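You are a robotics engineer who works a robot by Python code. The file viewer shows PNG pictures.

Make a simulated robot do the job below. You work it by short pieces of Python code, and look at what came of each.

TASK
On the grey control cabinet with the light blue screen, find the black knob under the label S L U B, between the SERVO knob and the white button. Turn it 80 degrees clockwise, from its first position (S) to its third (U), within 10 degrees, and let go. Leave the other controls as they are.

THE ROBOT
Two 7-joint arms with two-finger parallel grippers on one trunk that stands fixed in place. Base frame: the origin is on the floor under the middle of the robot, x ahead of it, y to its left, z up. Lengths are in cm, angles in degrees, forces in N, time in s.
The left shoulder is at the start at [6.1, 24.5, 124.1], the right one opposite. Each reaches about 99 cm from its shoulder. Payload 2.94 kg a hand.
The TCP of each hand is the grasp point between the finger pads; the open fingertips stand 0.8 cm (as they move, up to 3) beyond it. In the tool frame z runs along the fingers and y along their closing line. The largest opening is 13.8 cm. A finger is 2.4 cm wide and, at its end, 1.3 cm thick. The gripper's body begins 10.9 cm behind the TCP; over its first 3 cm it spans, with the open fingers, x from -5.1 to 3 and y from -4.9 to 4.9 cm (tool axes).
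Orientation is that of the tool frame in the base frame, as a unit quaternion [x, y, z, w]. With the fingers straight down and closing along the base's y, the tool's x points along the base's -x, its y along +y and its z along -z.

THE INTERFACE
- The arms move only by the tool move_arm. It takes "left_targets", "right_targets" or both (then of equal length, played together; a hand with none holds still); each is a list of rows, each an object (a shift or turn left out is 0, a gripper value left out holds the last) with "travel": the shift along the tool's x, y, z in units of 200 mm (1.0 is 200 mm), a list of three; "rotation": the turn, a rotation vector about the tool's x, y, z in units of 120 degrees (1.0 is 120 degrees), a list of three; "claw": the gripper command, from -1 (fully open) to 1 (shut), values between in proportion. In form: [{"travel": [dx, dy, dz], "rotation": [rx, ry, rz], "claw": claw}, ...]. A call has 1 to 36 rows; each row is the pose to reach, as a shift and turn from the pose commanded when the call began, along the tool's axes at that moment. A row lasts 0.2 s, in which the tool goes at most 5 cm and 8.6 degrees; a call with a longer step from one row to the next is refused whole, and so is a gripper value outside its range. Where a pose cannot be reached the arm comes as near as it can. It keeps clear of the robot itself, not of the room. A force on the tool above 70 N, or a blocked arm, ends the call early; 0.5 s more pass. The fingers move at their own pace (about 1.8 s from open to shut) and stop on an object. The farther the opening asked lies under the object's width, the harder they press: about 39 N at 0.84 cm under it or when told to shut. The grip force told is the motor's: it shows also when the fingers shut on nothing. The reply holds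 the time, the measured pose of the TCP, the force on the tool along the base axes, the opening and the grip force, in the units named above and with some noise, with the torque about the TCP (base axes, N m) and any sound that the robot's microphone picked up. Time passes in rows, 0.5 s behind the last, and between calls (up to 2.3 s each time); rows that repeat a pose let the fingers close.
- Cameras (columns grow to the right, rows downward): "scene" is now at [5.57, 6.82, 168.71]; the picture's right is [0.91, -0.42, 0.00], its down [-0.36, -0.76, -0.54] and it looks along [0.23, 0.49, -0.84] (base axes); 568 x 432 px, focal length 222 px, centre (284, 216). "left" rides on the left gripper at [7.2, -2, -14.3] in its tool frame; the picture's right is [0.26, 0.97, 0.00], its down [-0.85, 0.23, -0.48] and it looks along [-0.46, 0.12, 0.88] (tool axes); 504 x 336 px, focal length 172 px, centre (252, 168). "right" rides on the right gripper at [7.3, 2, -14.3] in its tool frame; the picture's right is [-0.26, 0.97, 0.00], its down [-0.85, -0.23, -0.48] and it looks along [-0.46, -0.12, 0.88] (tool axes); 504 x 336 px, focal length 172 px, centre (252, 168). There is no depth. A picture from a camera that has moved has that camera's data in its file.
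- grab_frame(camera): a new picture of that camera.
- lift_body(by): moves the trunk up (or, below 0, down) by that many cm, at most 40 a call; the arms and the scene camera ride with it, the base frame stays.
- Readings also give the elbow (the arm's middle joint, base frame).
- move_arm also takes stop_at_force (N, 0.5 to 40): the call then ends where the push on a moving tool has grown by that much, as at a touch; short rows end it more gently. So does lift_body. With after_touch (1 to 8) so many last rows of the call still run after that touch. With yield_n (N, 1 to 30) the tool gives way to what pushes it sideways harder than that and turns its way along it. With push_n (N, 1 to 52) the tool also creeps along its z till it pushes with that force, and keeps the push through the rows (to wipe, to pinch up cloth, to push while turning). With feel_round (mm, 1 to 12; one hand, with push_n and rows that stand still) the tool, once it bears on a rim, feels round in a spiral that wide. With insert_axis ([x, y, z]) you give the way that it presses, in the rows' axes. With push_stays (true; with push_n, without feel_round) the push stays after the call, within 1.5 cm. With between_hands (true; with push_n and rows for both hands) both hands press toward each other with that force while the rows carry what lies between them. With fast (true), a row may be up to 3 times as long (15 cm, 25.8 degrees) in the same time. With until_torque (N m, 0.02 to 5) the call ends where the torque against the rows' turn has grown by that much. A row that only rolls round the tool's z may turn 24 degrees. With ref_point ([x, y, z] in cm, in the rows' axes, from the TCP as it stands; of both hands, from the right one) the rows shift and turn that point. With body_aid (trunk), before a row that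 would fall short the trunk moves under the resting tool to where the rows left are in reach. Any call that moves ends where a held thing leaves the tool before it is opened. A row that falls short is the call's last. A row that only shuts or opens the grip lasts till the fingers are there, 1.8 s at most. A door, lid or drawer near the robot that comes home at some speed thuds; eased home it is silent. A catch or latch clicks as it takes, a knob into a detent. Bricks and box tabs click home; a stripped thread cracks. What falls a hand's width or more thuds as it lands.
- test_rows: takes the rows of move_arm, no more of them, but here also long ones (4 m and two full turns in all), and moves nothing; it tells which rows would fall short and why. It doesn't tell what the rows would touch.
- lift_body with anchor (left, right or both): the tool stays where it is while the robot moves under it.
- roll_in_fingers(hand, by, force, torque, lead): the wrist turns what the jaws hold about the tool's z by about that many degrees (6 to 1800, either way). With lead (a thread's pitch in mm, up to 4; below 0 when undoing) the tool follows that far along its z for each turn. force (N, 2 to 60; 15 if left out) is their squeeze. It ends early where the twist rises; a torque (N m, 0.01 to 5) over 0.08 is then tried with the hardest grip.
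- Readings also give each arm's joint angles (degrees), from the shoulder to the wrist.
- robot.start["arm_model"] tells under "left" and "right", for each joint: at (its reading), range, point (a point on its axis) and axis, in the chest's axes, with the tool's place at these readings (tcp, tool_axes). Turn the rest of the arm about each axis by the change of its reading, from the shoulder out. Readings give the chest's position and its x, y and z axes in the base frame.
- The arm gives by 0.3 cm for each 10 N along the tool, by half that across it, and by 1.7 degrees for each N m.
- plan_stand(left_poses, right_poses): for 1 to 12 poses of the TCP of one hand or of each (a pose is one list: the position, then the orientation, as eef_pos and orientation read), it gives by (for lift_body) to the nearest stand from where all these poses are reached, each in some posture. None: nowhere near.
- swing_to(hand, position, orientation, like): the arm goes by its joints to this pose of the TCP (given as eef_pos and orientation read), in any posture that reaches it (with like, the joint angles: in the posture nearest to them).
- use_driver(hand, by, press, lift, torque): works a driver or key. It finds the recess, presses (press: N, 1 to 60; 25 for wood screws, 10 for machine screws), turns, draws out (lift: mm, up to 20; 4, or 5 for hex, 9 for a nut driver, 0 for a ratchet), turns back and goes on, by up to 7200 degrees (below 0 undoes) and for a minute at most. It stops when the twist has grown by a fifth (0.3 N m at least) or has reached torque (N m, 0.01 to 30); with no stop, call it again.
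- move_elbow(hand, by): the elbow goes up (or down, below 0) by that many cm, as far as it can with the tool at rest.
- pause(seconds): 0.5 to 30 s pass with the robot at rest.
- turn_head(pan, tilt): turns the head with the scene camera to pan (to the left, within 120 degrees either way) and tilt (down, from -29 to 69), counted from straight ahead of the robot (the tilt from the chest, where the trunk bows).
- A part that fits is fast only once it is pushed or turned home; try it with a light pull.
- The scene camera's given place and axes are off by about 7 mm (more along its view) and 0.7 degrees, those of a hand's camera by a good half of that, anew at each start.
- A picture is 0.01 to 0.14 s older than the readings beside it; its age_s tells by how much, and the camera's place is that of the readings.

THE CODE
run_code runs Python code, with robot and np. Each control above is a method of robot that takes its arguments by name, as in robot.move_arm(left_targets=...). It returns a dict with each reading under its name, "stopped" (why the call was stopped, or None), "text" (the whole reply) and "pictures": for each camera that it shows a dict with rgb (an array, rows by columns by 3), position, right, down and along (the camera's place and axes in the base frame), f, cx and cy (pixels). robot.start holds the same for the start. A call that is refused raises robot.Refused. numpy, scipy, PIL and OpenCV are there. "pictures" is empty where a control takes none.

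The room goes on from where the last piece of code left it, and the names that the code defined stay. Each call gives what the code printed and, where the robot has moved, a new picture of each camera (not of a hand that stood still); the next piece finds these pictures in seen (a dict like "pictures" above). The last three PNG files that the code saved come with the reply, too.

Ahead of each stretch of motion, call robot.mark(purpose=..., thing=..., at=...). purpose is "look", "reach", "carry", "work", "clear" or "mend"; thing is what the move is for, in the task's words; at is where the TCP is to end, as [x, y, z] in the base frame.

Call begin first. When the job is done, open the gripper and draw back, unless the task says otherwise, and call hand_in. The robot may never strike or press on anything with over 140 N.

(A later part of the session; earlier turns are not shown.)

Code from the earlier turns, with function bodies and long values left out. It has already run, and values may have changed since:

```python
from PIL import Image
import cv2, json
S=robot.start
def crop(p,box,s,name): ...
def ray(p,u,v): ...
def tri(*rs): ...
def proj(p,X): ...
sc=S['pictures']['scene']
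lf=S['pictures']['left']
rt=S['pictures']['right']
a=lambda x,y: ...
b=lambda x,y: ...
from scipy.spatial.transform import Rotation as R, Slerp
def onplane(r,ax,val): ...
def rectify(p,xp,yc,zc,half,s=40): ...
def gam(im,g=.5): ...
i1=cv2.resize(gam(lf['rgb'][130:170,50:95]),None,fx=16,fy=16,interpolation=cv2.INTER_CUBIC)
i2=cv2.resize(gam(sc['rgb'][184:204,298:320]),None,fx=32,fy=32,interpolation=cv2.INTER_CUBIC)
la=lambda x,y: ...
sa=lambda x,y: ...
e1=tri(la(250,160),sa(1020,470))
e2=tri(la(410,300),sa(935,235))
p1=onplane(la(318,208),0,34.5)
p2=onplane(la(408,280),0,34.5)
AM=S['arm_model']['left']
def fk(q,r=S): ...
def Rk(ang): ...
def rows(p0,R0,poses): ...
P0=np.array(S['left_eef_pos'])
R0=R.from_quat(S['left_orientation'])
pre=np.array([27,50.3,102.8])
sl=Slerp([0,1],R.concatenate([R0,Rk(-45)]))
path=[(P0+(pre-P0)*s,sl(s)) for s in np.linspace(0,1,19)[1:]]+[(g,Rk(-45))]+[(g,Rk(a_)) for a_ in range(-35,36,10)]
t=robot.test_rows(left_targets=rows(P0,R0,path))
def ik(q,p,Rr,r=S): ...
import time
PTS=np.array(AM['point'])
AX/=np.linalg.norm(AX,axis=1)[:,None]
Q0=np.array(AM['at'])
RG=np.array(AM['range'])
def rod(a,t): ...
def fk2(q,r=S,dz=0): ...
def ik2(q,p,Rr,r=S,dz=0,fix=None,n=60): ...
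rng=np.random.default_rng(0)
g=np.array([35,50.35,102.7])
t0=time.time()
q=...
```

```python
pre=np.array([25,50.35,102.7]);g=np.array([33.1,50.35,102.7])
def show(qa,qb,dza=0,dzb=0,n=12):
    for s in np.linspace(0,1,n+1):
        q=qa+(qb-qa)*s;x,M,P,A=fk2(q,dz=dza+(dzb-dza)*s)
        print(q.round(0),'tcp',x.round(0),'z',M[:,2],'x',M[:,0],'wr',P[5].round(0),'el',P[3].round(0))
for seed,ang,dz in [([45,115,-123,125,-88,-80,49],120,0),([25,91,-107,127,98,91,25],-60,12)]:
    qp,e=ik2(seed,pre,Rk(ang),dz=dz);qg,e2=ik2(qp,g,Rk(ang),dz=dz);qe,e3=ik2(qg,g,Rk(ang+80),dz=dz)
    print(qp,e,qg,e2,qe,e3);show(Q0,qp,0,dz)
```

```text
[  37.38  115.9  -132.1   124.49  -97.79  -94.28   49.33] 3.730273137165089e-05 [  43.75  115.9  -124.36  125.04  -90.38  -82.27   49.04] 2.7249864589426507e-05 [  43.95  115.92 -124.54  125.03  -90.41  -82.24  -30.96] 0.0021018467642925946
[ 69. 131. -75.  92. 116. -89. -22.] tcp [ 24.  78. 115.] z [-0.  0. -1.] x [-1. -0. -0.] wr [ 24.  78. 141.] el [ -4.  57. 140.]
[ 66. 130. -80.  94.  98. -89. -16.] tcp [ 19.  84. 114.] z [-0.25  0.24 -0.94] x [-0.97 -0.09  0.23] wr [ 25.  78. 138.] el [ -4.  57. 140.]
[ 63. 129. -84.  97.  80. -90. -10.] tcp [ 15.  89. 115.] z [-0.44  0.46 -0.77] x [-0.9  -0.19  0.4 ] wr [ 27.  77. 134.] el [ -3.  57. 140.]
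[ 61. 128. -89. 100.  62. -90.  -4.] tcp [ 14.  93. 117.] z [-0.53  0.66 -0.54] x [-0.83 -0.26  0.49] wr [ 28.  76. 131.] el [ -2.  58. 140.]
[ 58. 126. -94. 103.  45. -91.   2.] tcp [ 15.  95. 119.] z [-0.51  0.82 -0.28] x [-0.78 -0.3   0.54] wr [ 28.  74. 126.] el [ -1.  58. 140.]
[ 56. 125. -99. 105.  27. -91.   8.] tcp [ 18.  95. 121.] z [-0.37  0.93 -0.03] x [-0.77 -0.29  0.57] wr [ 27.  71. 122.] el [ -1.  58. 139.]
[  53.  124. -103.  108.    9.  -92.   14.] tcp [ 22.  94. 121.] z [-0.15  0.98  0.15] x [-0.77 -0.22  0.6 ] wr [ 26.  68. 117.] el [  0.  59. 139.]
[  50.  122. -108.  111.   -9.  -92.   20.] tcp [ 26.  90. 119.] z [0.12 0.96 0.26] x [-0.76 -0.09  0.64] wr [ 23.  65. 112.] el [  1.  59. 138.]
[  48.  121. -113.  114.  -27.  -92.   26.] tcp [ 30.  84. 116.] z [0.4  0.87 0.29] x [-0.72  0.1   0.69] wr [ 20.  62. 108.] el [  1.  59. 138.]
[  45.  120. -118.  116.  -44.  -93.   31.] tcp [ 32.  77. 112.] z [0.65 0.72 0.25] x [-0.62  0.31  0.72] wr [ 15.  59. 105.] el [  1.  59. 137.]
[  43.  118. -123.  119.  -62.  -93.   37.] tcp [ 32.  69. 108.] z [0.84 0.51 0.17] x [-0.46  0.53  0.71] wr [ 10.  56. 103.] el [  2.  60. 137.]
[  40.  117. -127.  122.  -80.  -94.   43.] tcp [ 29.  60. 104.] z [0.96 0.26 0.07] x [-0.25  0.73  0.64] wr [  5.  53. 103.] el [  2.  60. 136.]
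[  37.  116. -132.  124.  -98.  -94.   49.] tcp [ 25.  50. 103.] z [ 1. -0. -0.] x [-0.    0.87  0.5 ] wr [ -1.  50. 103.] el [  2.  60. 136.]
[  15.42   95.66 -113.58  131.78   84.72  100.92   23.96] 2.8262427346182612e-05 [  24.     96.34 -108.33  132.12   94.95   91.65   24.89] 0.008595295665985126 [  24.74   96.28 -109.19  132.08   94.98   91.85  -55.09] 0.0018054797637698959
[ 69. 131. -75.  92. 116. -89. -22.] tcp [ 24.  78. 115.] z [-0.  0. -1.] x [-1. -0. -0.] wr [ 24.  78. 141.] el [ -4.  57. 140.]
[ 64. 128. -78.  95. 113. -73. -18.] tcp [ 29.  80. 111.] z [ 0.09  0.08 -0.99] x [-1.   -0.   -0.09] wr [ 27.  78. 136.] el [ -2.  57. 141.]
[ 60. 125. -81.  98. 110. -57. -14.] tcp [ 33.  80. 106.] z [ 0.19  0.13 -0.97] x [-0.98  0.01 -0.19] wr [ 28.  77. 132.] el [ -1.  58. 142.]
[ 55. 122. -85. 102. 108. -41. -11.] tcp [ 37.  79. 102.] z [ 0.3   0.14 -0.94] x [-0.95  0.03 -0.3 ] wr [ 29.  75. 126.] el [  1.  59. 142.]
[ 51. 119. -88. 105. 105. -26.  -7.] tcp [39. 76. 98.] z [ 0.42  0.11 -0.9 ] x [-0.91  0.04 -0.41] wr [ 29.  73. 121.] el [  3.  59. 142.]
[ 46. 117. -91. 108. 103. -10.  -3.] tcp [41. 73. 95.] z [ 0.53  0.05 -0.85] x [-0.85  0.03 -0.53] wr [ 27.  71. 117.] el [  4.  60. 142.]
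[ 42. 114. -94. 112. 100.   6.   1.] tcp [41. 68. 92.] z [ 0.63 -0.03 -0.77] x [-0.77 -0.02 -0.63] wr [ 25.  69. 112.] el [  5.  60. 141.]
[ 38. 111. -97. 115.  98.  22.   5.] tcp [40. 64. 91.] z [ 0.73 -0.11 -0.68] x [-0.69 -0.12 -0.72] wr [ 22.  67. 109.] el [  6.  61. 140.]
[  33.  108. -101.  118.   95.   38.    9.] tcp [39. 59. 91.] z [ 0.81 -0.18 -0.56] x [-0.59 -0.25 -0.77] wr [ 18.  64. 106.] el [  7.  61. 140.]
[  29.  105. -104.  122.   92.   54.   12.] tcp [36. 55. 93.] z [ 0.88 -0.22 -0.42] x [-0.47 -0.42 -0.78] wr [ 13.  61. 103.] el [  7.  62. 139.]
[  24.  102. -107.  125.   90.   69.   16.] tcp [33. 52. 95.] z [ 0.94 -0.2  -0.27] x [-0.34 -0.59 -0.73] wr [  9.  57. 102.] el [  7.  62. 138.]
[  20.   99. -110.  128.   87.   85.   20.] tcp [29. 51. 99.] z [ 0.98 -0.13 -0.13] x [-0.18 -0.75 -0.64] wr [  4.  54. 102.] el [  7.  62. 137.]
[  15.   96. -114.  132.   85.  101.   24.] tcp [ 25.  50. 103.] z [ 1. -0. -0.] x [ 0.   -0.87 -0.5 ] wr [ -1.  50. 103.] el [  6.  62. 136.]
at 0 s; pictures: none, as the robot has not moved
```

```python
def az(r): o,d=r;return o[:2],d[:2]/np.linalg.norm(d[:2])
def x2(r1,r2):
    (o1,d1),(o2,d2)=az(r1),az(r2);t=np.linalg.solve(np.c_[d1,-d2],o2-o1);return o1+d1*t[0]
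c=lambda x,y: ray(sc,x/3.5,y/3.5);l=lambda x,y: ray(lf,x/2.5,y/2.5)
print(x2(c(590,10),l(830,0)),x2(c(625,10),l(1260,55)),x2(c(655,10),l(1260,440)))
from scipy.optimize import least_squares
poly=np.array([[-30,92],[11,79],[12,92],[21,118],[40,111]],float)
def dpoly(p):
    d=1e9
    for a_,b_ in zip(poly[:-1],poly[1:]):
        t=np.clip((p[:,:2]-a_)@(b_-a_)/((b_-a_)@(b_-a_)),0,1);d=np.minimum(d,np.linalg.norm(p[:,:2]-a_-t[:,None]*(b_-a_),axis=1))
    return d
def spheres(x,M,P,op):
    loc=np.array([[0,op/2+.7,1.5],[0,-op/2-.7,1.5],[0,op/2+1,-6],[0,-op/2-1,-6],[-1,0,-14],[7.2,-2,-14.3],[0,0,-25.7]])
    return np.vstack([x+loc@M.T,P[3],(P[3]+P[5])/2]),np.array([1.7,1.7,3,3,6,3.5,8,8,7])
def clear(x,M,P,op):
    c_,r_=spheres(x,M,P,op);return 33.5-c_[:,0]-r_,dpoly(c_)-r_
N=14
def opf(s): return 13.8+(4-13.8)*min(1,s*2.2)
def res(v,ang,dz):
    Q=np.vstack([Q0,v.reshape(-1,7)]);F=[fk2(q,dz=dz) for q in Q];o=[]
    X=np.array([f[0] for f in F]);Ms=np.array([f[1] for f in F])
    o+= [np.diff(X,axis=0).ravel(),14*np.diff(Ms,axis=0).ravel(),.3*np.diff(Q,axis=0).ravel(),2*np.diff(X,2,axis=0).ravel(),.6*np.diff(Q,2,axis=0).ravel()]
    for i,f in enumerate(F[1:]):
        a_,b_=clear(*f[:3],opf((i+1)/N));o+=[8*np.minimum(a_-[5,5,5,5,4,4,1.3,4,4],0),8*np.minimum(b_-5,0)]
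    o+=[50*(X[-1]-pre),1000*(Ms[-1]-Rk(ang).as_matrix()).ravel()]
    return np.concatenate(o)
qp,e=ik2([45,115,-123,125,-88,-80,49],pre,Rk(120))
v0=np.array([Q0+(qp-Q0)*s for s in np.linspace(0,1,N+1)[1:]]).ravel()
t0=time.time()
so=least_squares(res,v0,args=(120,0),bounds=(np.tile(RG[:,0]+8,N),np.tile(RG[:,1]-8,N)),max_nfev=45)
print(time.time()-t0,so.cost)
QA=np.vstack([Q0,so.x.reshape(-1,7)])
for i,q in enumerate(QA):
    x,M,P,A=fk2(q);a_,b_=clear(x,M,P,opf(i/N));print(q.round(0),x.round(0),M[:,2],P[5].round(0),P[3].round(0),a_.min().round(1),b_.min().round(1))
```

```text
[10.78 81.02] [13.29 84.19] [ 20.59 126.2 ]
7.242122411727905 458.8457022765963
[ 69. 131. -75.  92. 116. -89. -22.] [ 24.  78. 115.] [-0.  0. -1.] [ 24.  78. 141.] [ -4.  57. 140.] 1.4 2.9
[ 70. 137. -79. 108. 103. -83. -10.] [ 22.  77. 113.] [-0.08  0.19 -0.98] [ 24.  72. 138.] [ -8.  55. 141.] 1.7 4.7
[ 70. 139. -84. 119.  88. -79.  -1.] [ 21.  77. 111.] [-0.12  0.38 -0.92] [ 24.  68. 135.] [ -9.  55. 141.] 1.5 6.6
[ 69. 139. -91. 127.  72. -76.   6.] [ 21.  78. 109.] [-0.13  0.53 -0.83] [ 24.  64. 130.] [ -9.  55. 141.] 1.4 7.9
[ 67. 138. -97. 132.  56. -73.  12.] [ 21.  78. 107.] [-0.1   0.67 -0.74] [ 24.  61. 126.] [ -8.  55. 141.] 1.8 7.9
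[  65.  136. -104.  135.   38.  -72.   19.] [ 22.  78. 105.] [-0.03  0.77 -0.64] [ 23.  58. 121.] [ -7.  56. 141.] 2.7 8.2
[  62.  133. -111.  136.   21.  -71.   25.] [ 23.  78. 104.] [ 0.06  0.84 -0.54] [ 21.  56. 117.] [ -6.  56. 140.] 4.2 9.2
[  59.  131. -118.  136.    3.  -72.   30.] [ 24.  77. 102.] [ 0.19  0.88 -0.45] [ 19.  54. 114.] [ -5.  57. 140.] 5.5 9.5
[  55.  129. -123.  136.  -14.  -73.   36.] [ 24.  75. 102.] [ 0.33  0.87 -0.36] [ 16.  52. 111.] [ -4.  57. 140.] 5.6 10.2
[  52.  128. -128.  136.  -30.  -76.   40.] [ 24.  72. 101.] [ 0.48  0.83 -0.3 ] [ 12.  51. 109.] [ -3.  57. 140.] 5.2 11.5
[  49.  126. -133.  135.  -46.  -80.   44.] [ 24.  68. 101.] [ 0.63  0.74 -0.25] [  8.  49. 108.] [ -3.  58. 140.] 5.0 13.0
[  47.  125. -136.  134.  -60.  -83.   46.] [ 24.  64. 101.] [ 0.76  0.61 -0.2 ] [  5.  48. 107.] [ -2.  58. 139.] 5.0 14.5
[  45.  123. -138.  131.  -74.  -87.   48.] [ 25.  60. 102.] [ 0.88  0.45 -0.15] [  2.  48. 106.] [ -1.  59. 139.] 5.0 15.1
[  44.  120. -139.  128.  -87.  -90.   49.] [ 25.  55. 102.] [ 0.97  0.24 -0.08] [ -0.  49. 104.] [  0.  59. 137.] 5.0 14.1
[  44.  117. -139.  124.  -99.  -93.   50.] [ 25.  50. 103.] [ 1.  0. -0.] [ -1.  50. 103.] [  2.  60. 136.] 5.3 13.0
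at 0 s; pictures: none, as the robot has not moved
```

```python
from scipy.interpolate import CubicSpline
cs=CubicSpline(np.linspace(0,1,N+1),QA)
def mkpath(cs,n,endp,endR):
    ss=np.linspace(0,1,400);F=[fk2(cs(s)) for s in ss]
    X=np.array([f[0] for f in F]);Rs=R.from_matrix(np.array([f[1] for f in F]))
    X+=np.outer(1-ss,P0-X[0])+np.outer(ss,endp-X[-1])
    dr=np.degrees((Rs[:-1].inv()*Rs[1:]).magnitude());dx=np.linalg.norm(np.diff(X,axis=0),axis=1)
    print('tot',dr.sum(),dx.sum())
    L=np.r_[0,np.cumsum(np.maximum(dr/8.6,dx/5))]
    w=np.ones(n);w[:3]=[.3,.6,.85];w[-3:]=[.85,.6,.3];u=np.cumsum(w)/w.sum()*L[-1]
    si=np.clip(np.interp(u,L,ss),0,1);sl=Slerp(ss,Rs)
    out=[(np.array([np.interp(s,ss,X[:,k]) for k in range(3)]),sl(s),1-2*opf(s)/13.8) for s in si]
    out[-1]=(endp,endR,out[-1][2]);return out
path=mkpath(cs,30,pre,Rk(120))
rw=rows(P0,R0,path)
print(robot.test_rows(left_targets=rw)['text'])
print(robot.test_rows(left_targets=rows(P0,R0,path+[(g,Rk(120))]+[(g,Rk(120+a_)) for a_ in (20,40,60,80)]+[(pre,Rk(200))]))['text'])
print([round(np.linalg.norm(r_['rotation'])*120) for r_ in rw])
```

```text
tot 162.394361810561 42.25612727878517
every row is in reach
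left hand would fall short: row 35 (row 35: joint 3, 4 at its end (1 is at the shoulder); short by 0.1 cm and 303.0 degrees; another posture of the arm reaches the last pose; with body_aid the robot looks for a place from which the rows are in reach)
[2, 5, 10, 16, 22, 27, 33, 38, 44, 49, 55, 60, 65, 70, 75, 80, 85, 90, 95, 99, 104, 109, 113, 117, 122, 126, 131, 135, 137, 139]
at 0 s; pictures: scene
```

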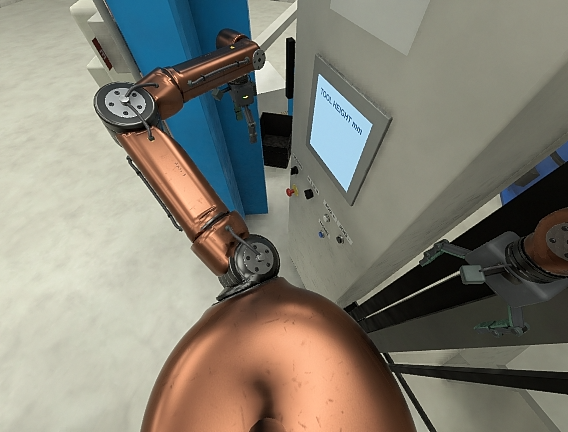

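```python
tr=rows(P0,R0,path+[(g,Rk(120))]+[(g,Rk(120+a_)) for a_ in (20,40,60,80)]+[(pre,Rk(200))])
for i in range(1,len(tr)):
    v=np.array(tr[i]['rotation']);w=np.array(tr[i-1]['rotation'])
    if np.linalg.norm(v-w)>1.5: tr[i]['rotation']=(v-3*v/np.linalg.norm(v)).tolist()
tt=robot.test_rows(left_targets=tr)['text'];print(tt)
if 'every row' in tt:
    robot.mark(purpose='reach',thing='black knob under the label S L U B',at=pre.tolist())
    r1=robot.move_arm(left_targets=rw);print(r1['text'])
    crop(r1['pictures']['left'],(0,0,504,336),2.5,'a.png')
```

```text
every row is in reach
clock: 6.7
left_eef_pos: [24.87, 50.39, 102.7]
left_orientation: [0.612, 0.354, 0.613, 0.351]
left_contact_force: [-0.7, 0.0, 0.1]
left_ft_torque: [-0.01, 0.0, 0.02]
left_opening: 3.96
left_finger_force: 0.1
left_joint angles: [21.8, 115.4, -117.5, 125.4, -96.3, -96.2, 48.9]
left_elbow: [3.54, 60.12, 135.84]
right_eef_pos: [43.11, 2.37, 119.83]
right_orientation: [0.0, 1.0, 0.001, -0.001]
right_contact_force: [-0.4, -0.2, 0.3]
right_ft_torque: [-0.02, 0.0, -0.01]
right_opening: 13.79
right_finger_force: 0.0
right_joint angles: [105.8, 38.8, -64.3, 93.4, -71.2, 101.9, -99.4]
right_elbow: [41.07, -31.17, 137.48]
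left joints allow a turn about the tool's z of: [220.0, -120.0]
trunk travel left (down, up): [-40.1, 33.3]
chest position: [2.16, 0.07, 122.87]
chest axes: [[0.9984, 0.0, -0.0563], [0.0, 1.0, -0.0002], [0.0563, 0.0002, 0.9984]]
head pan, tilt: [64.9, 57.0]
Traceback (most recent call last):
  File "code9", line 10, in <module>
    crop(r1['pictures']['left'],(0,0,504,336),2.5,'a.png')
         ~~~~~~~~~~~~~~^^^^^^^^
KeyError: 'left'
at 7 s; pictures: scene, left
```

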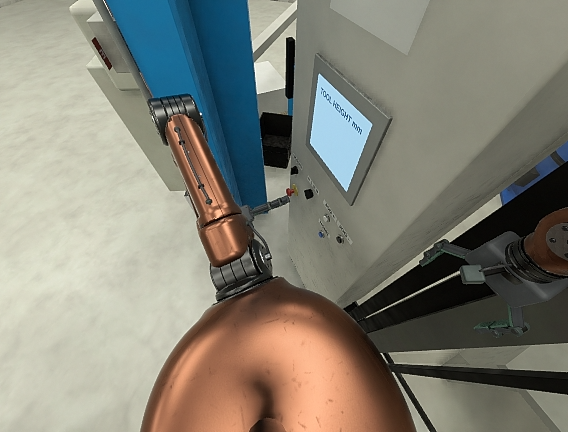

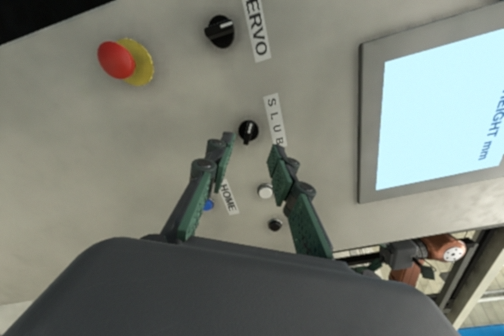

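```python
l1=dict(seen['left']);print({k:v for k,v in l1.items() if k!='rgb'})
crop(l1,(90,0,400,250),4,'a.png')
Image.fromarray(cv2.resize(gam(l1['rgb'][110:160,215:295],.6),None,fx=16,fy=16,interpolation=cv2.INTER_CUBIC)).save('b.png')
Image.fromarray(np.hstack([rectify(l1,37,50,104,20,20),rectify(lf,37,50,104,20,20)])).save('c.png')
```

```text
{'position': array([ 10.48,  57.52, 104.86]), 'right': array([ 0.  , -0.26,  0.97]), 'down': array([-0.47, -0.85, -0.23]), 'along': array([ 0.88, -0.45, -0.12]), 'f': 172.0, 'cx': 252.0, 'cy': 168.0, 'age_s': 0.129}
at 7 s; pictures: a.png, b.png, c.png
```

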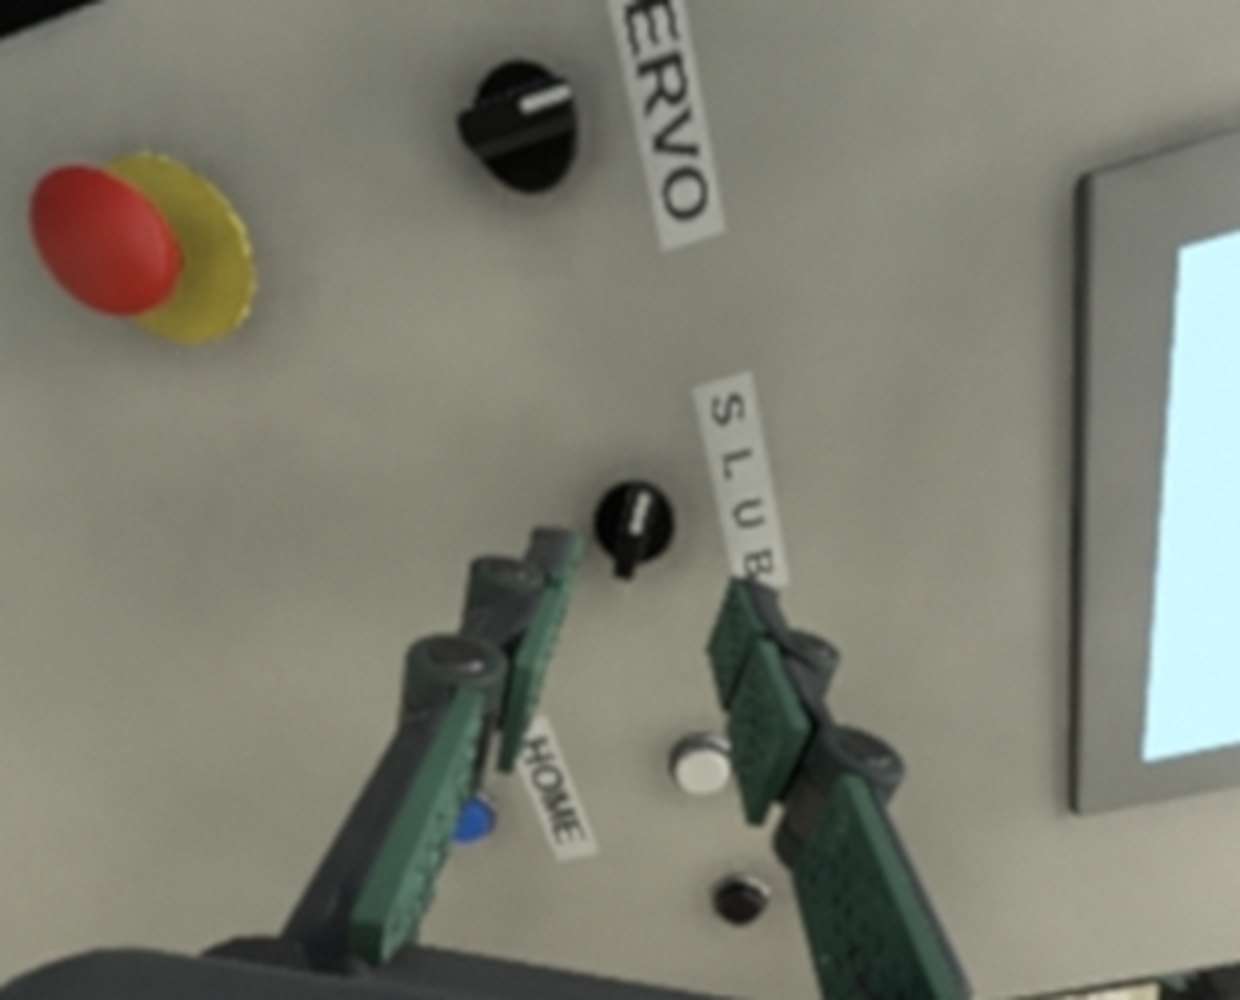

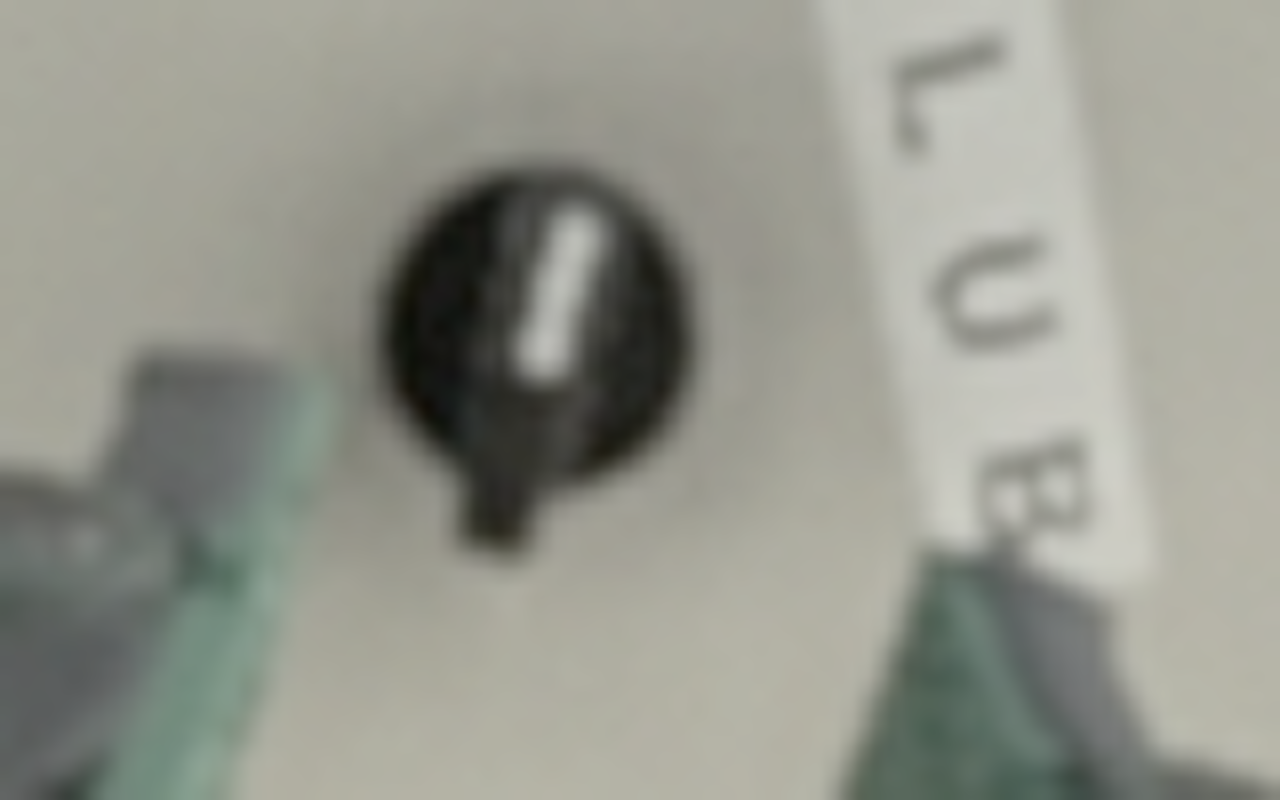

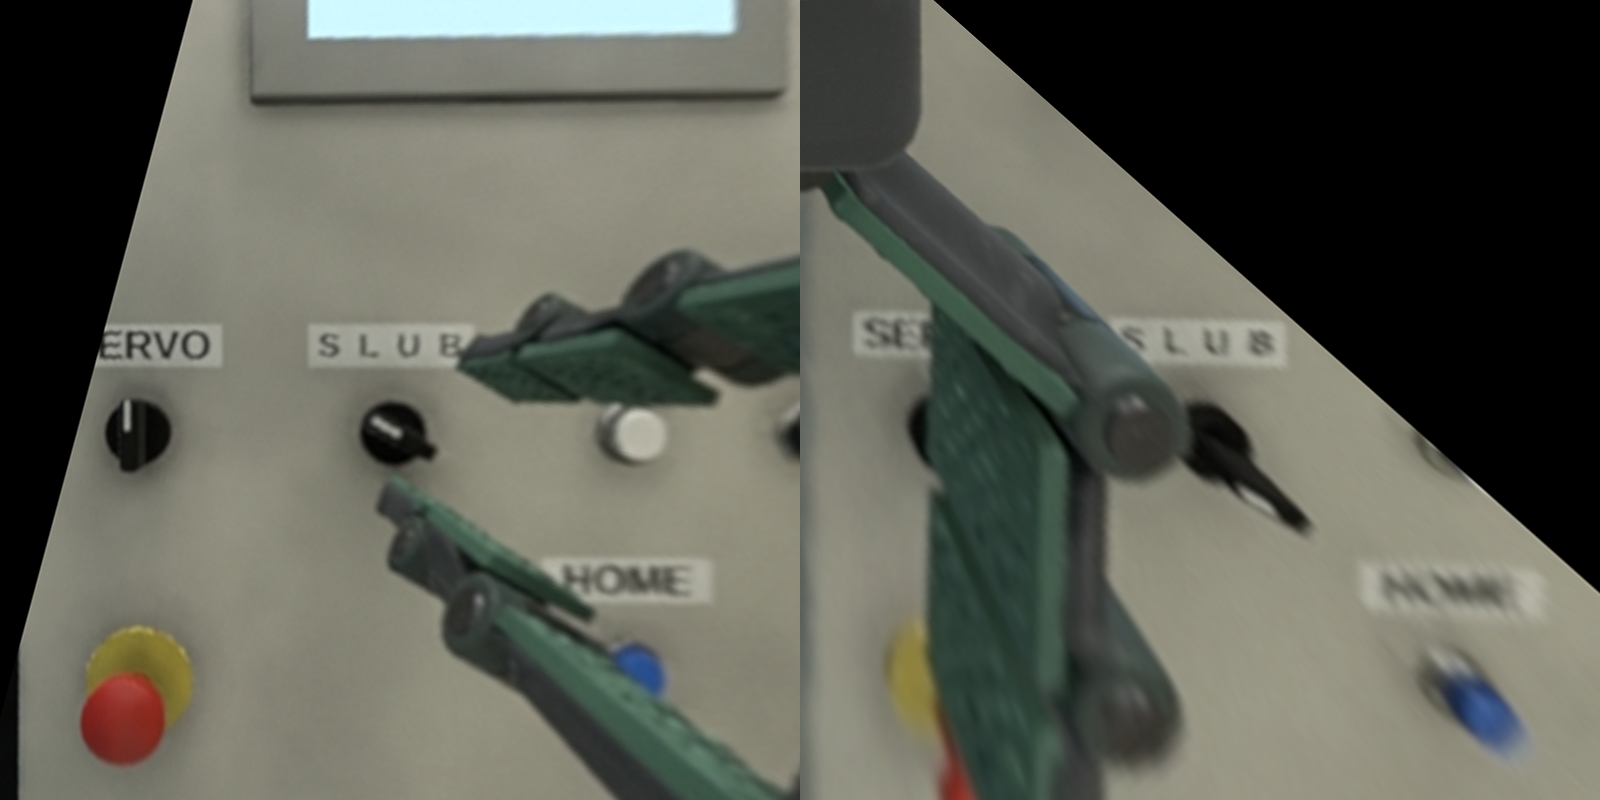

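```python
A4=lambda x,y:(90+x/4,y/4);B16=lambda x,y:(215+x/16,110+y/16)
L4=lambda x,y:(x/4,70+y/4);L16=lambda x,y:(50+x/16,130+y/16);S8=lambda x,y:(270+x/8,140+y/8)
obs={'servoLt':{'lf':L4(642,515),'sc':S8(186,103)},
'servoRt':{'l1':A4(725,232),'sc':S8(266,220)},'servoRb':{'l1':A4(664,252),'sc':S8(256,242)},
'slubLt':{'l1':A4(751,372),'sc':S8(308,283)},'slubLb':{'l1':A4(693,388),'sc':S8(298,305)},
'slubRt':{'l1':A4(790,585),'lf':L4(20,381),'sc':S8(396,420)},
'homeRt':{'l1':A4(597,853),'lf':L4(44,203),'sc':S8(482,775)},'homeRb':{'l1':A4(558,861),'lf':L4(92,193),'sc':S8(473,792)},
'blue':{'l1':A4(467,820),'lf':L4(245,185),'sc':S8(404,757)},
'markin':{'l1':B16(541,380),'lf':L16(318,208)},'markout':{'l1':B16(583,208),'lf':L16(408,280)},
'barend':{'l1':B16(492,555),'lf':L16(250,158)},
'base':{'l1':B16(540,328),'lf':L16(345,392)},
'yellow':{'l1':A4(168,247),'sc':S8(204,402)}}
cams={'lf':lf,'l1':l1,'sc':sc}
def adj(p,d):
    M=np.array([p['right'],p['down'],p['along']]).T;M2=M@R.from_rotvec(np.radians(d[3:])).as_matrix()
    q=dict(p);q.update(position=p['position']+M@d[:3],right=M2[:,0],down=M2[:,1],along=M2[:,2]);return q
names=list(obs);X0=np.array([tri(*[ray(cams[c_],*uv) for c_,uv in obs[n].items()])[0] for n in names])
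P1=np.array(r1['left_eef_pos']);R1=R.from_quat(r1['left_orientation'])
flat=[i for i,n in enumerate(names) if n[:4] in('serv','slub','home')]
def rs(v):
    cc={'lf':adj(lf,v[:6]),'l1':adj(l1,v[:6]),'sc':adj(sc,v[6:12])};X=v[15:].reshape(-1,3);o=[v[:3]/.3,v[3:6]/.35,v[6:9]/.6,v[9:12]/.6]
    for n,x in zip(names,X):
        for c_,uv in obs[n].items():o.append((proj(cc[c_],x)-uv)/(.7 if c_=='sc' else .4))
    for sy,uv in((-1,B16(338,372)),(1,B16(922,545))):o.append((proj(cc['l1'],P1+R1.apply([1.2,sy*1.98,v[12]]))-uv)/.7)
    o.append((proj(cc['l1'],P1+R1.apply([-1.2,1.98,v[12]]))-A4(706,650))/.7)
    o.append((X[flat,0]-v[13]-v[14]*(X[flat,1]-50))/.03)
    return np.concatenate(o)
so=least_squares(rs,np.r_[np.zeros(12),2.8,37,0,X0.ravel()]);v=so.x
print(so.cost,v[:6],v[6:12],'tip',v[12],'plane',v[13],np.degrees(v[14]),so.fun[-15:-9])
for n,x0,x in zip(names,X0,v[15:].reshape(-1,3)):print(n,x0,x)
dcam=v[:6]
```

```text
10.749559307311634 [-0.23  0.34  0.22 -0.34  0.16 -0.06] [ 0.23  0.28  0.29 -0.49  0.3  -0.33] tip 2.914520633460873 plane 37.99623583074825 1.3161533263592193 [-0.51  0.16  0.73  0.12 -1.03 -0.88]
servoLt [ 37.6   67.4  108.34] [ 38.39  67.02 107.43]
servoRt [ 38.17  59.09 107.99] [ 38.19  58.45 107.56]
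servoRb [ 38.01  59.29 106.03] [ 38.19  58.43 105.43]
slubLt [ 37.99  54.61 108.02] [ 38.09  53.92 107.59]
slubLb [ 37.86  54.84 106.  ] [ 38.09  53.96 105.41]
slubRt [ 37.32  45.98 107.94] [ 37.89  45.4  107.55]
homeRt [36.92 34.1  96.  ] [37.61 33.27 95.42]
homeRb [36.86 34.2  94.02] [37.61 33.23 93.33]
blue [36.04 38.5  90.88] [36.71 37.73 90.16]
markin [ 34.25  50.55 102.62] [ 35.25  49.89 102.12]
markout [ 34.39  51.92 103.34] [ 35.39  51.31 102.87]
barend [ 34.43  49.05 101.7 ] [ 35.47  48.32 101.15]
base [ 36.46  50.37 102.56] [ 37.52  49.69 102.07]
yellow [38.01 63.61 89.58] [38.41 62.96 88.89]
at 7 s; pictures: none, as the robot has not moved
```

```python
s1=dict(seen['scene'])
def tile(p,x,y,w=50,h=50,s=12,gm=.6): return cv2.resize(gam(p['rgb'][y:y+h,x:x+w],gm),None,fx=s,fy=s,interpolation=cv2.INTER_CUBIC)
Image.fromarray(np.hstack([tile(lf,140,120),tile(lf,305,158)])).save('a.png')
Image.fromarray(np.hstack([tile(l1,200,125),tile(l1,255,135)])).save('b.png')
Image.fromarray(np.hstack([tile(s1,255,175,70,50),tile(s1,300,195)])).save('c.png')
for sy in(-1,1):
    for sx in(1,-1):
        print(sy,sx,proj(lf,P0+R0.apply([sx*1.2,sy*6.9,.8])),proj(adj(lf,dcam),P0+R0.apply([sx*1.2,sy*6.9,.8])),proj(s1,P1+R1.apply([sx*1.2,sy*1.98,2.9])))
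for uv in[(630,150),(903,76)]:
    print(onplane(ray(rt,252+uv[0]/4,uv[1]/4),2,102.3))
```

```text
-1 1 [179.17 132.35] [180.05 126.72] [285.94 200.01]
-1 -1 [177.49 155.94] [178.28 151.01] [288.29 205.91]
1 1 [320.26 167.93] [322.91 163.48] [288.4  198.24]
1 -1 [310.18 187.14] [312.47 183.11] [290.87 204.43]
[ 37.3   28.43 102.3 ]
[ 37.55  37.57 102.3 ]
at 7 s; pictures: a.png, b.png, c.png
```

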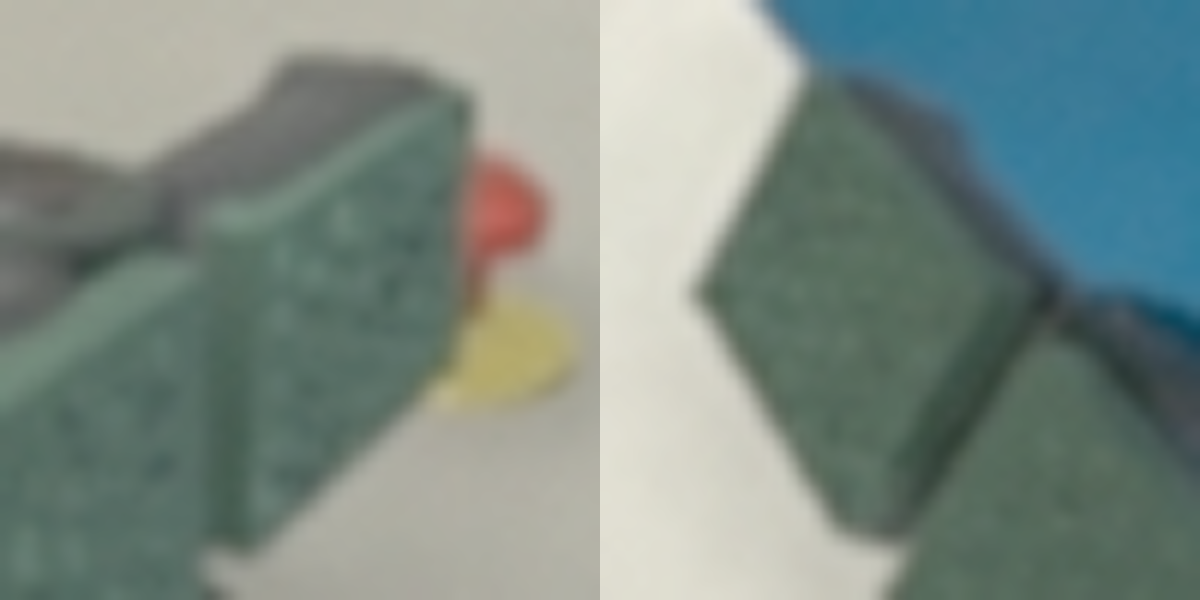

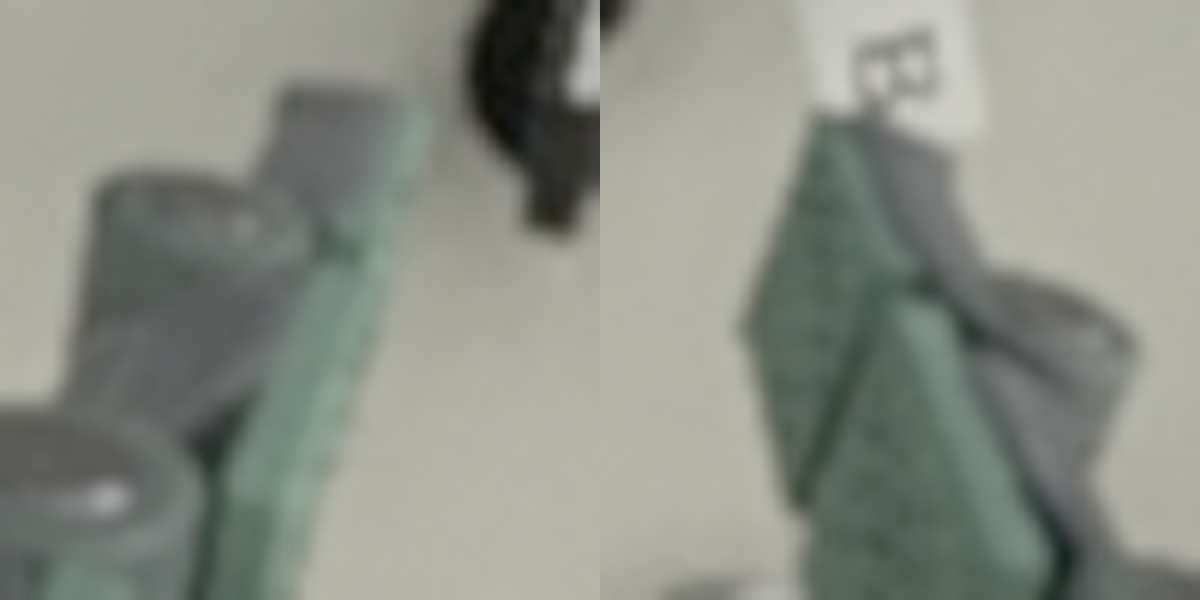

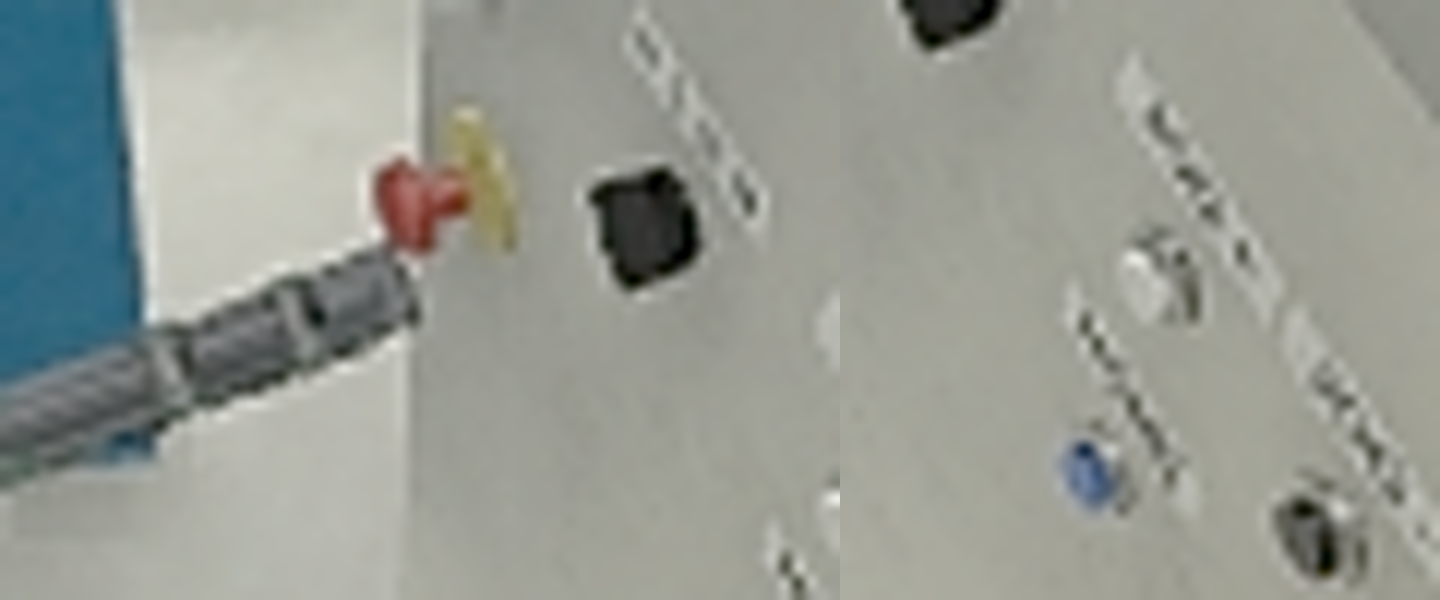

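```python
ix={n:i for i,n in enumerate(names)}
def rs2(v):
    o=[rs(v)];cl=adj(lf,v[:6]);cs_=adj(s1,v[6:12]);X=v[15:].reshape(-1,3)
    for sy,uv in((-1,(178.65,138.65)),(1,(317.8,173.0))):
        o.append((np.mean([proj(cl,P0+R0.apply([sx*1.15,sy*6.9,.8])) for sx in(1,-1)],0)-uv)/.7)
    o.append((proj(cs_,P1+R1.apply([0,3,v[12]]))-(288.95,198.5))/1.)
    z=X[[ix[n] for n in('servoLt','servoRt','slubLt','slubRt')],2];o.append((z-z.mean())/.03)
    return np.concatenate(o)
so=least_squares(rs2,v);v=so.x;sd=np.sqrt(np.diag(np.linalg.inv(so.jac.T@so.jac)))
print(so.cost,v[:6],v[6:12],'tip',v[12],sd[12],'plane',v[13],sd[13],np.degrees(v[14]),np.degrees(sd[14]))
for n,x,s_ in zip(names,v[15:].reshape(-1,3),sd[15:].reshape(-1,3)):print(n,x,s_)
dcam=v[:6];dsc=v[6:12]
```

```text
11.452764298132584 [-0.21  0.35  0.24 -0.36  0.13 -0.05] [ 0.22  0.29  0.19 -0.5   0.29 -0.41] tip 2.885989951299957 0.14028014408870973 plane 37.963873979793945 0.12878513074210515 1.115287032056279 0.2749009144065515
servoLt [ 38.29  67.07 107.55] [0.12 0.08 0.06]
servoRt [ 38.13  58.42 107.55] [0.12 0.08 0.06]
servoRb [ 38.13  58.4  105.42] [0.12 0.08 0.07]
slubLt [ 38.04  53.91 107.56] [0.13 0.08 0.06]
slubLb [ 38.04  53.94 105.4 ] [0.13 0.08 0.07]
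slubRt [ 37.87  45.4  107.55] [0.14 0.11 0.05]
homeRt [37.64 33.23 95.4 ] [0.18 0.2  0.11]
homeRb [37.64 33.19 93.31] [0.18 0.2  0.12]
blue [36.72 37.71 90.15] [0.2  0.21 0.16]
markin [ 35.27  49.87 102.11] [0.14 0.09 0.07]
markout [ 35.4   51.29 102.86] [0.14 0.08 0.07]
barend [ 35.48  48.3  101.14] [0.15 0.1  0.07]
base [ 37.54  49.67 102.06] [0.15 0.1  0.07]
yellow [38.35 62.94 88.92] [0.48 0.11 0.29]
at 7 s; pictures: none, as the robot has not moved
```

```python
Ry=R.from_euler('z',-1.1,degrees=True);nrm=Ry.apply([1,0,0])
Rg=Ry*Rk(120);g=np.array([37.9,49.66,102.02])-3.9*nrm
cmdP,cmdR=pre.copy(),Rk(120)
sl=Slerp([0,1],R.concatenate([cmdR,Rg]));ps=[]
for s in np.linspace(0,1,19)[1:]:
    k=min(1,s*1.7);k=k*k*(3-2*k)
    ps.append((cmdP+(g-cmdP)*np.array([s,k,k]),sl(k),1-2*3.0/13.8))
robot.mark(purpose='reach',thing='black knob under the label S L U B',at=g.tolist())
r2=robot.move_arm(left_targets=rows(cmdP,cmdR,ps),stop_at_force=5);print(g,r2['text'])
l2=robot.grab_frame(camera='left')['pictures']['left'];s2=robot.grab_frame(camera='scene')['pictures']['scene']
Image.fromarray(tile(l2,195,105,120,90,10)).save('a.png');Image.fromarray(tile(s2,275,170,60,50,16)).save('b.png')
```

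```text
[ 34.    49.73 102.02] clock: 11.1
left_eef_pos: [34.07, 49.85, 102.17]
left_orientation: [0.616, 0.346, 0.609, 0.36]
left_contact_force: [-0.7, 0.3, 0.3]
left_ft_torque: [0.0, -0.04, 0.0]
left_opening: 2.98
left_finger_force: 0.1
left_joint angles: [28.1, 114.2, -107.9, 124.8, -88.9, -82.9, 48.8]
left_elbow: [4.06, 60.33, 135.22]
right_eef_pos: [43.11, 2.39, 119.82]
right_orientation: [0.0, 1.0, 0.001, -0.001]
right_contact_force: [-0.1, -0.5, -0.6]
right_ft_torque: [-0.01, 0.02, -0.01]
right_opening: 13.79
right_finger_force: 0.0
right_joint angles: [105.8, 38.8, -64.3, 93.4, -71.2, 101.9, -99.4]
right_elbow: [41.07, -31.17, 137.48]
left joints allow a turn about the tool's z of: [220.0, -120.0]
trunk travel left (down, up): [-40.1, 33.3]
chest position: [2.17, 0.09, 122.87]
chest axes: [[0.9984, 0.0, -0.0563], [0.0, 1.0, -0.0004], [0.0563, 0.0004, 0.9984]]
head pan, tilt: [64.9, 57.0]
at 11 s; pictures: scene, left, a.png, b.png
```

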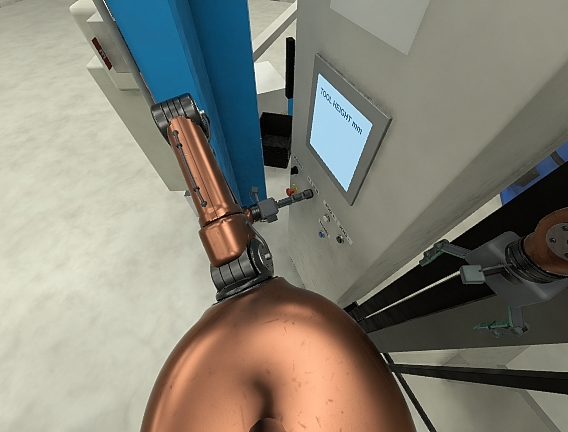

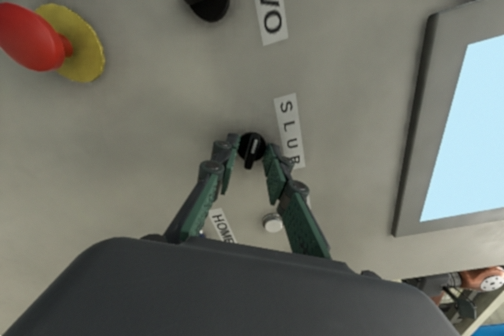

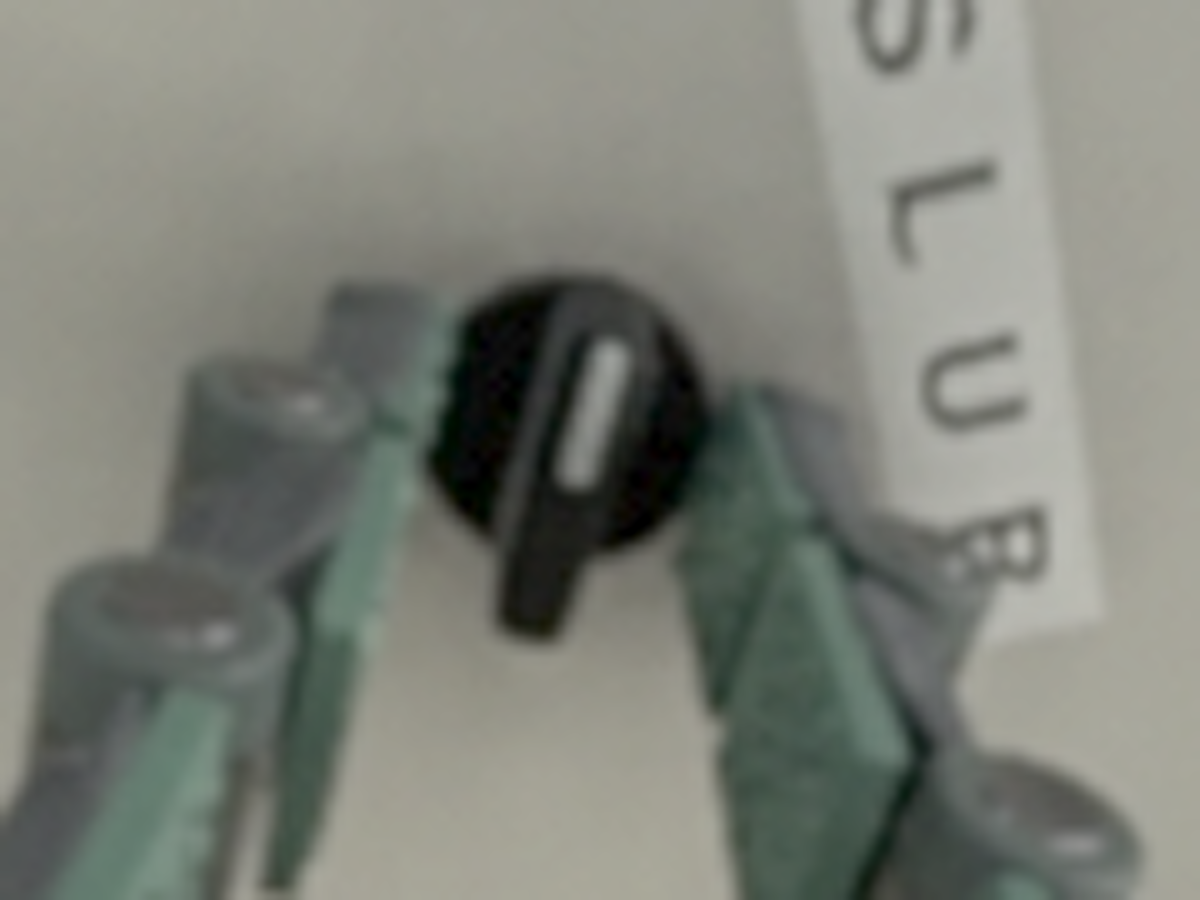

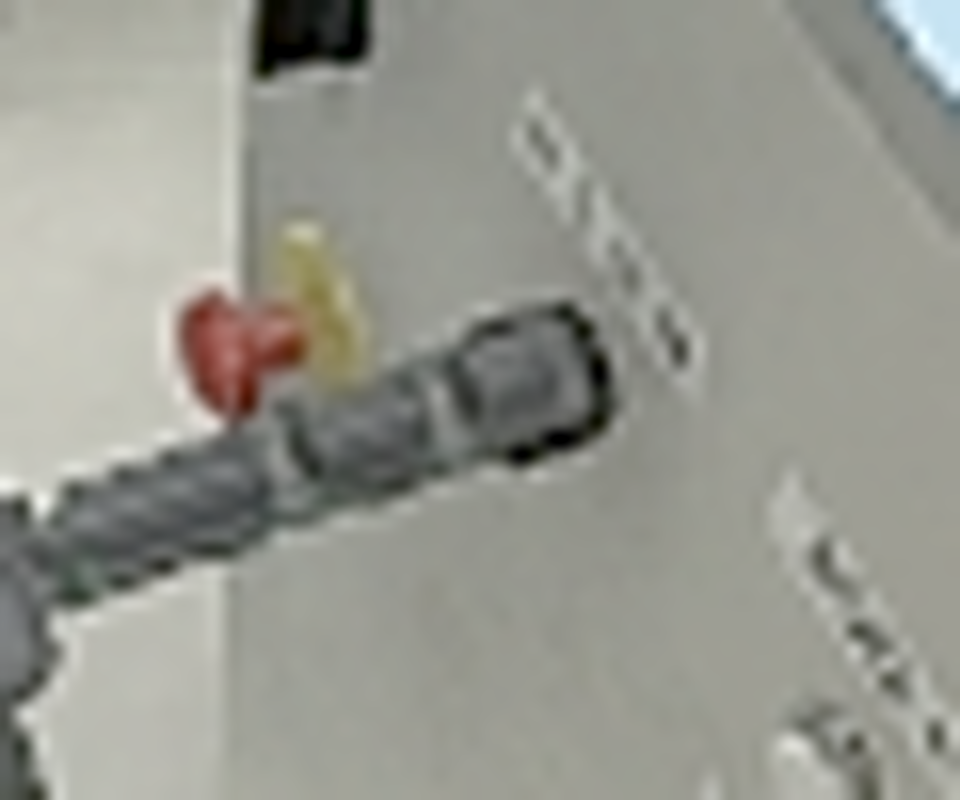

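```python
C10=lambda x,y:(195+x/10,105+y/10)
a2=adj(l2,dcam);a1=adj(l1,dcam);a0=adj(lf,dcam)
rr=robot.grab_frame(camera='left');print(rr['text'][:400])
P2=np.array(r2['left_eef_pos']);R2=R.from_quat(r2['left_orientation'])
print(l2['position'],P2+R2.apply(R1.inv().apply(l1['position']-P1)))
for n,uv in[('markin',C10(572,490)),('markout',C10(614,340)),('barend',C10(527,638)),('base',C10(569,415))]:
    x,e=tri(ray(a2,*uv),ray(a1,*obs[n]['l1']),ray(a0,*obs[n]['lf']));print(n,x,e,R2.inv().apply(x-P2),R2.inv().apply(onplane(ray(a2,*uv),0,x[0])-P2))
```

```text
taken
[ 19.74  57.6  104.03] [ 19.87  57.36 104.29]
markin [ 35.32  49.93 102.05] [0.18, 0.07, 0.1] [ 0.03 -0.16  1.25] [ 0.12 -0.32  1.24]
markout [ 35.43  51.34 102.82] [0.14, 0.09, 0.06] [ 1.64 -0.2   1.33] [ 1.71 -0.33  1.33]
barend [ 35.52  48.33 101.1 ] [0.13, 0.09, 0.04] [-1.82 -0.18  1.48] [-1.76 -0.3   1.48]
base [ 37.58  49.76 102.  ] [0.2, 0.04, 0.16] [-0.1  -0.15  3.51] [ 0.02 -0.32  3.51]
at 11 s; pictures: none, as the robot has not moved
```

```python
Mc=lambda p:np.array([p['right'],p['down'],p['along']]).T
Rct=R0.inv()*R.from_matrix(Mc(lf));pct=R0.inv().apply(lf['position']-P0);print(pct,R1.inv().apply(l1['position']-P1))
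def toolpose(p):
    Rt=R.from_matrix(Mc(p))*Rct.inv();return p['position']-Rt.apply(pct),Rt
for p in (l1,l2,seen['left'],rr['pictures']['left']):
    Pt,Rt=toolpose(p);print(p['position'],Pt,np.degrees((Rt*Rg.inv()).as_rotvec()),p['position']-Rt.apply([7.2,-2,-14.3]))
print(np.degrees((R2*Rg.inv()).as_rotvec()))
# pad corners in the same picture
fl=onplane(ray(a2,*C10(462,305)),0,36.95);fr=onplane(ray(a2,*C10(727,382)),0,36.95);fr2=onplane(ray(a2,*C10(676,560)),0,36.95)
mid=(fl+fr)/2+(fr2-fr)/2;kb=onplane(ray(a2,*C10(569,415)),0,37.56);km=onplane(ray(a2,*C10(572,490)),0,35.38)
print(np.linalg.norm(fl-fr),np.linalg.norm(fr2-fr),mid,kb,Rg.inv().apply(kb-mid),Rg.inv().apply(km-mid))
```

```text
[  7.29  -1.78 -14.26] [  7.3   -1.76 -14.36]
[ 10.48  57.52 104.86] [ 24.78  50.41 102.74] [ 0.17 -0.    1.45] [ 24.82  50.38 102.97]
[ 19.74  57.6  104.03] [ 33.84  50.09 101.92] [ 0.17 -0.08 -0.16] [ 33.88  50.06 102.16]
[ 19.74  57.6  104.03] [ 33.84  50.09 101.92] [ 0.17 -0.08 -0.16] [ 33.88  50.06 102.16]
[ 19.74  57.6  104.03] [ 33.84  50.09 101.92] [ 0.17 -0.08 -0.16] [ 33.88  50.06 102.16]
[ 0.09 -0.08 -0.17]
2.924638957507107 2.190234648813887 [ 36.95  49.94 101.95] [ 37.56  49.96 101.91] [ 0.01 -0.05  0.61] [ 0.08 -0.04 -1.57]
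at 11 s; pictures: none, as the robot has not moved
```

```python
robot.mark(purpose='reach',thing='black knob under the label S L U B',at=g.tolist())
r3=robot.move_arm(left_targets=[{'claw':1}])
def brief(r): print({k:r[k] for k in r if k.startswith('left_') or k in('stopped','clock') or 'sound' in k or 'hear' in k})
brief(r3)
l3=robot.grab_frame(camera='left')['pictures']['left'];Image.fromarray(tile(l3,195,105,120,90,8)).save('a.png')
```

```text
{'stopped': None, 'clock': 12.4, 'left_eef_pos': [34.07, 49.82, 102.18], 'left_orientation': [0.617, 0.346, 0.608, 0.36], 'left_contact_force': [0.6, -0.4, 0.6], 'left_mean force': [0.3, 0.38, -0.02], 'left_ft_torque': [-0.02, 0.02, 0.04], 'left_opening': 0.9, 'left_finger_force': 38.7, 'left_joint angles': [28.1, 114.3, -107.9, 125.0, -88.8, -82.8, 48.7], 'left_elbow': [4.16, 60.24, 135.23]}
at 12 s; pictures: scene, left, a.png
```

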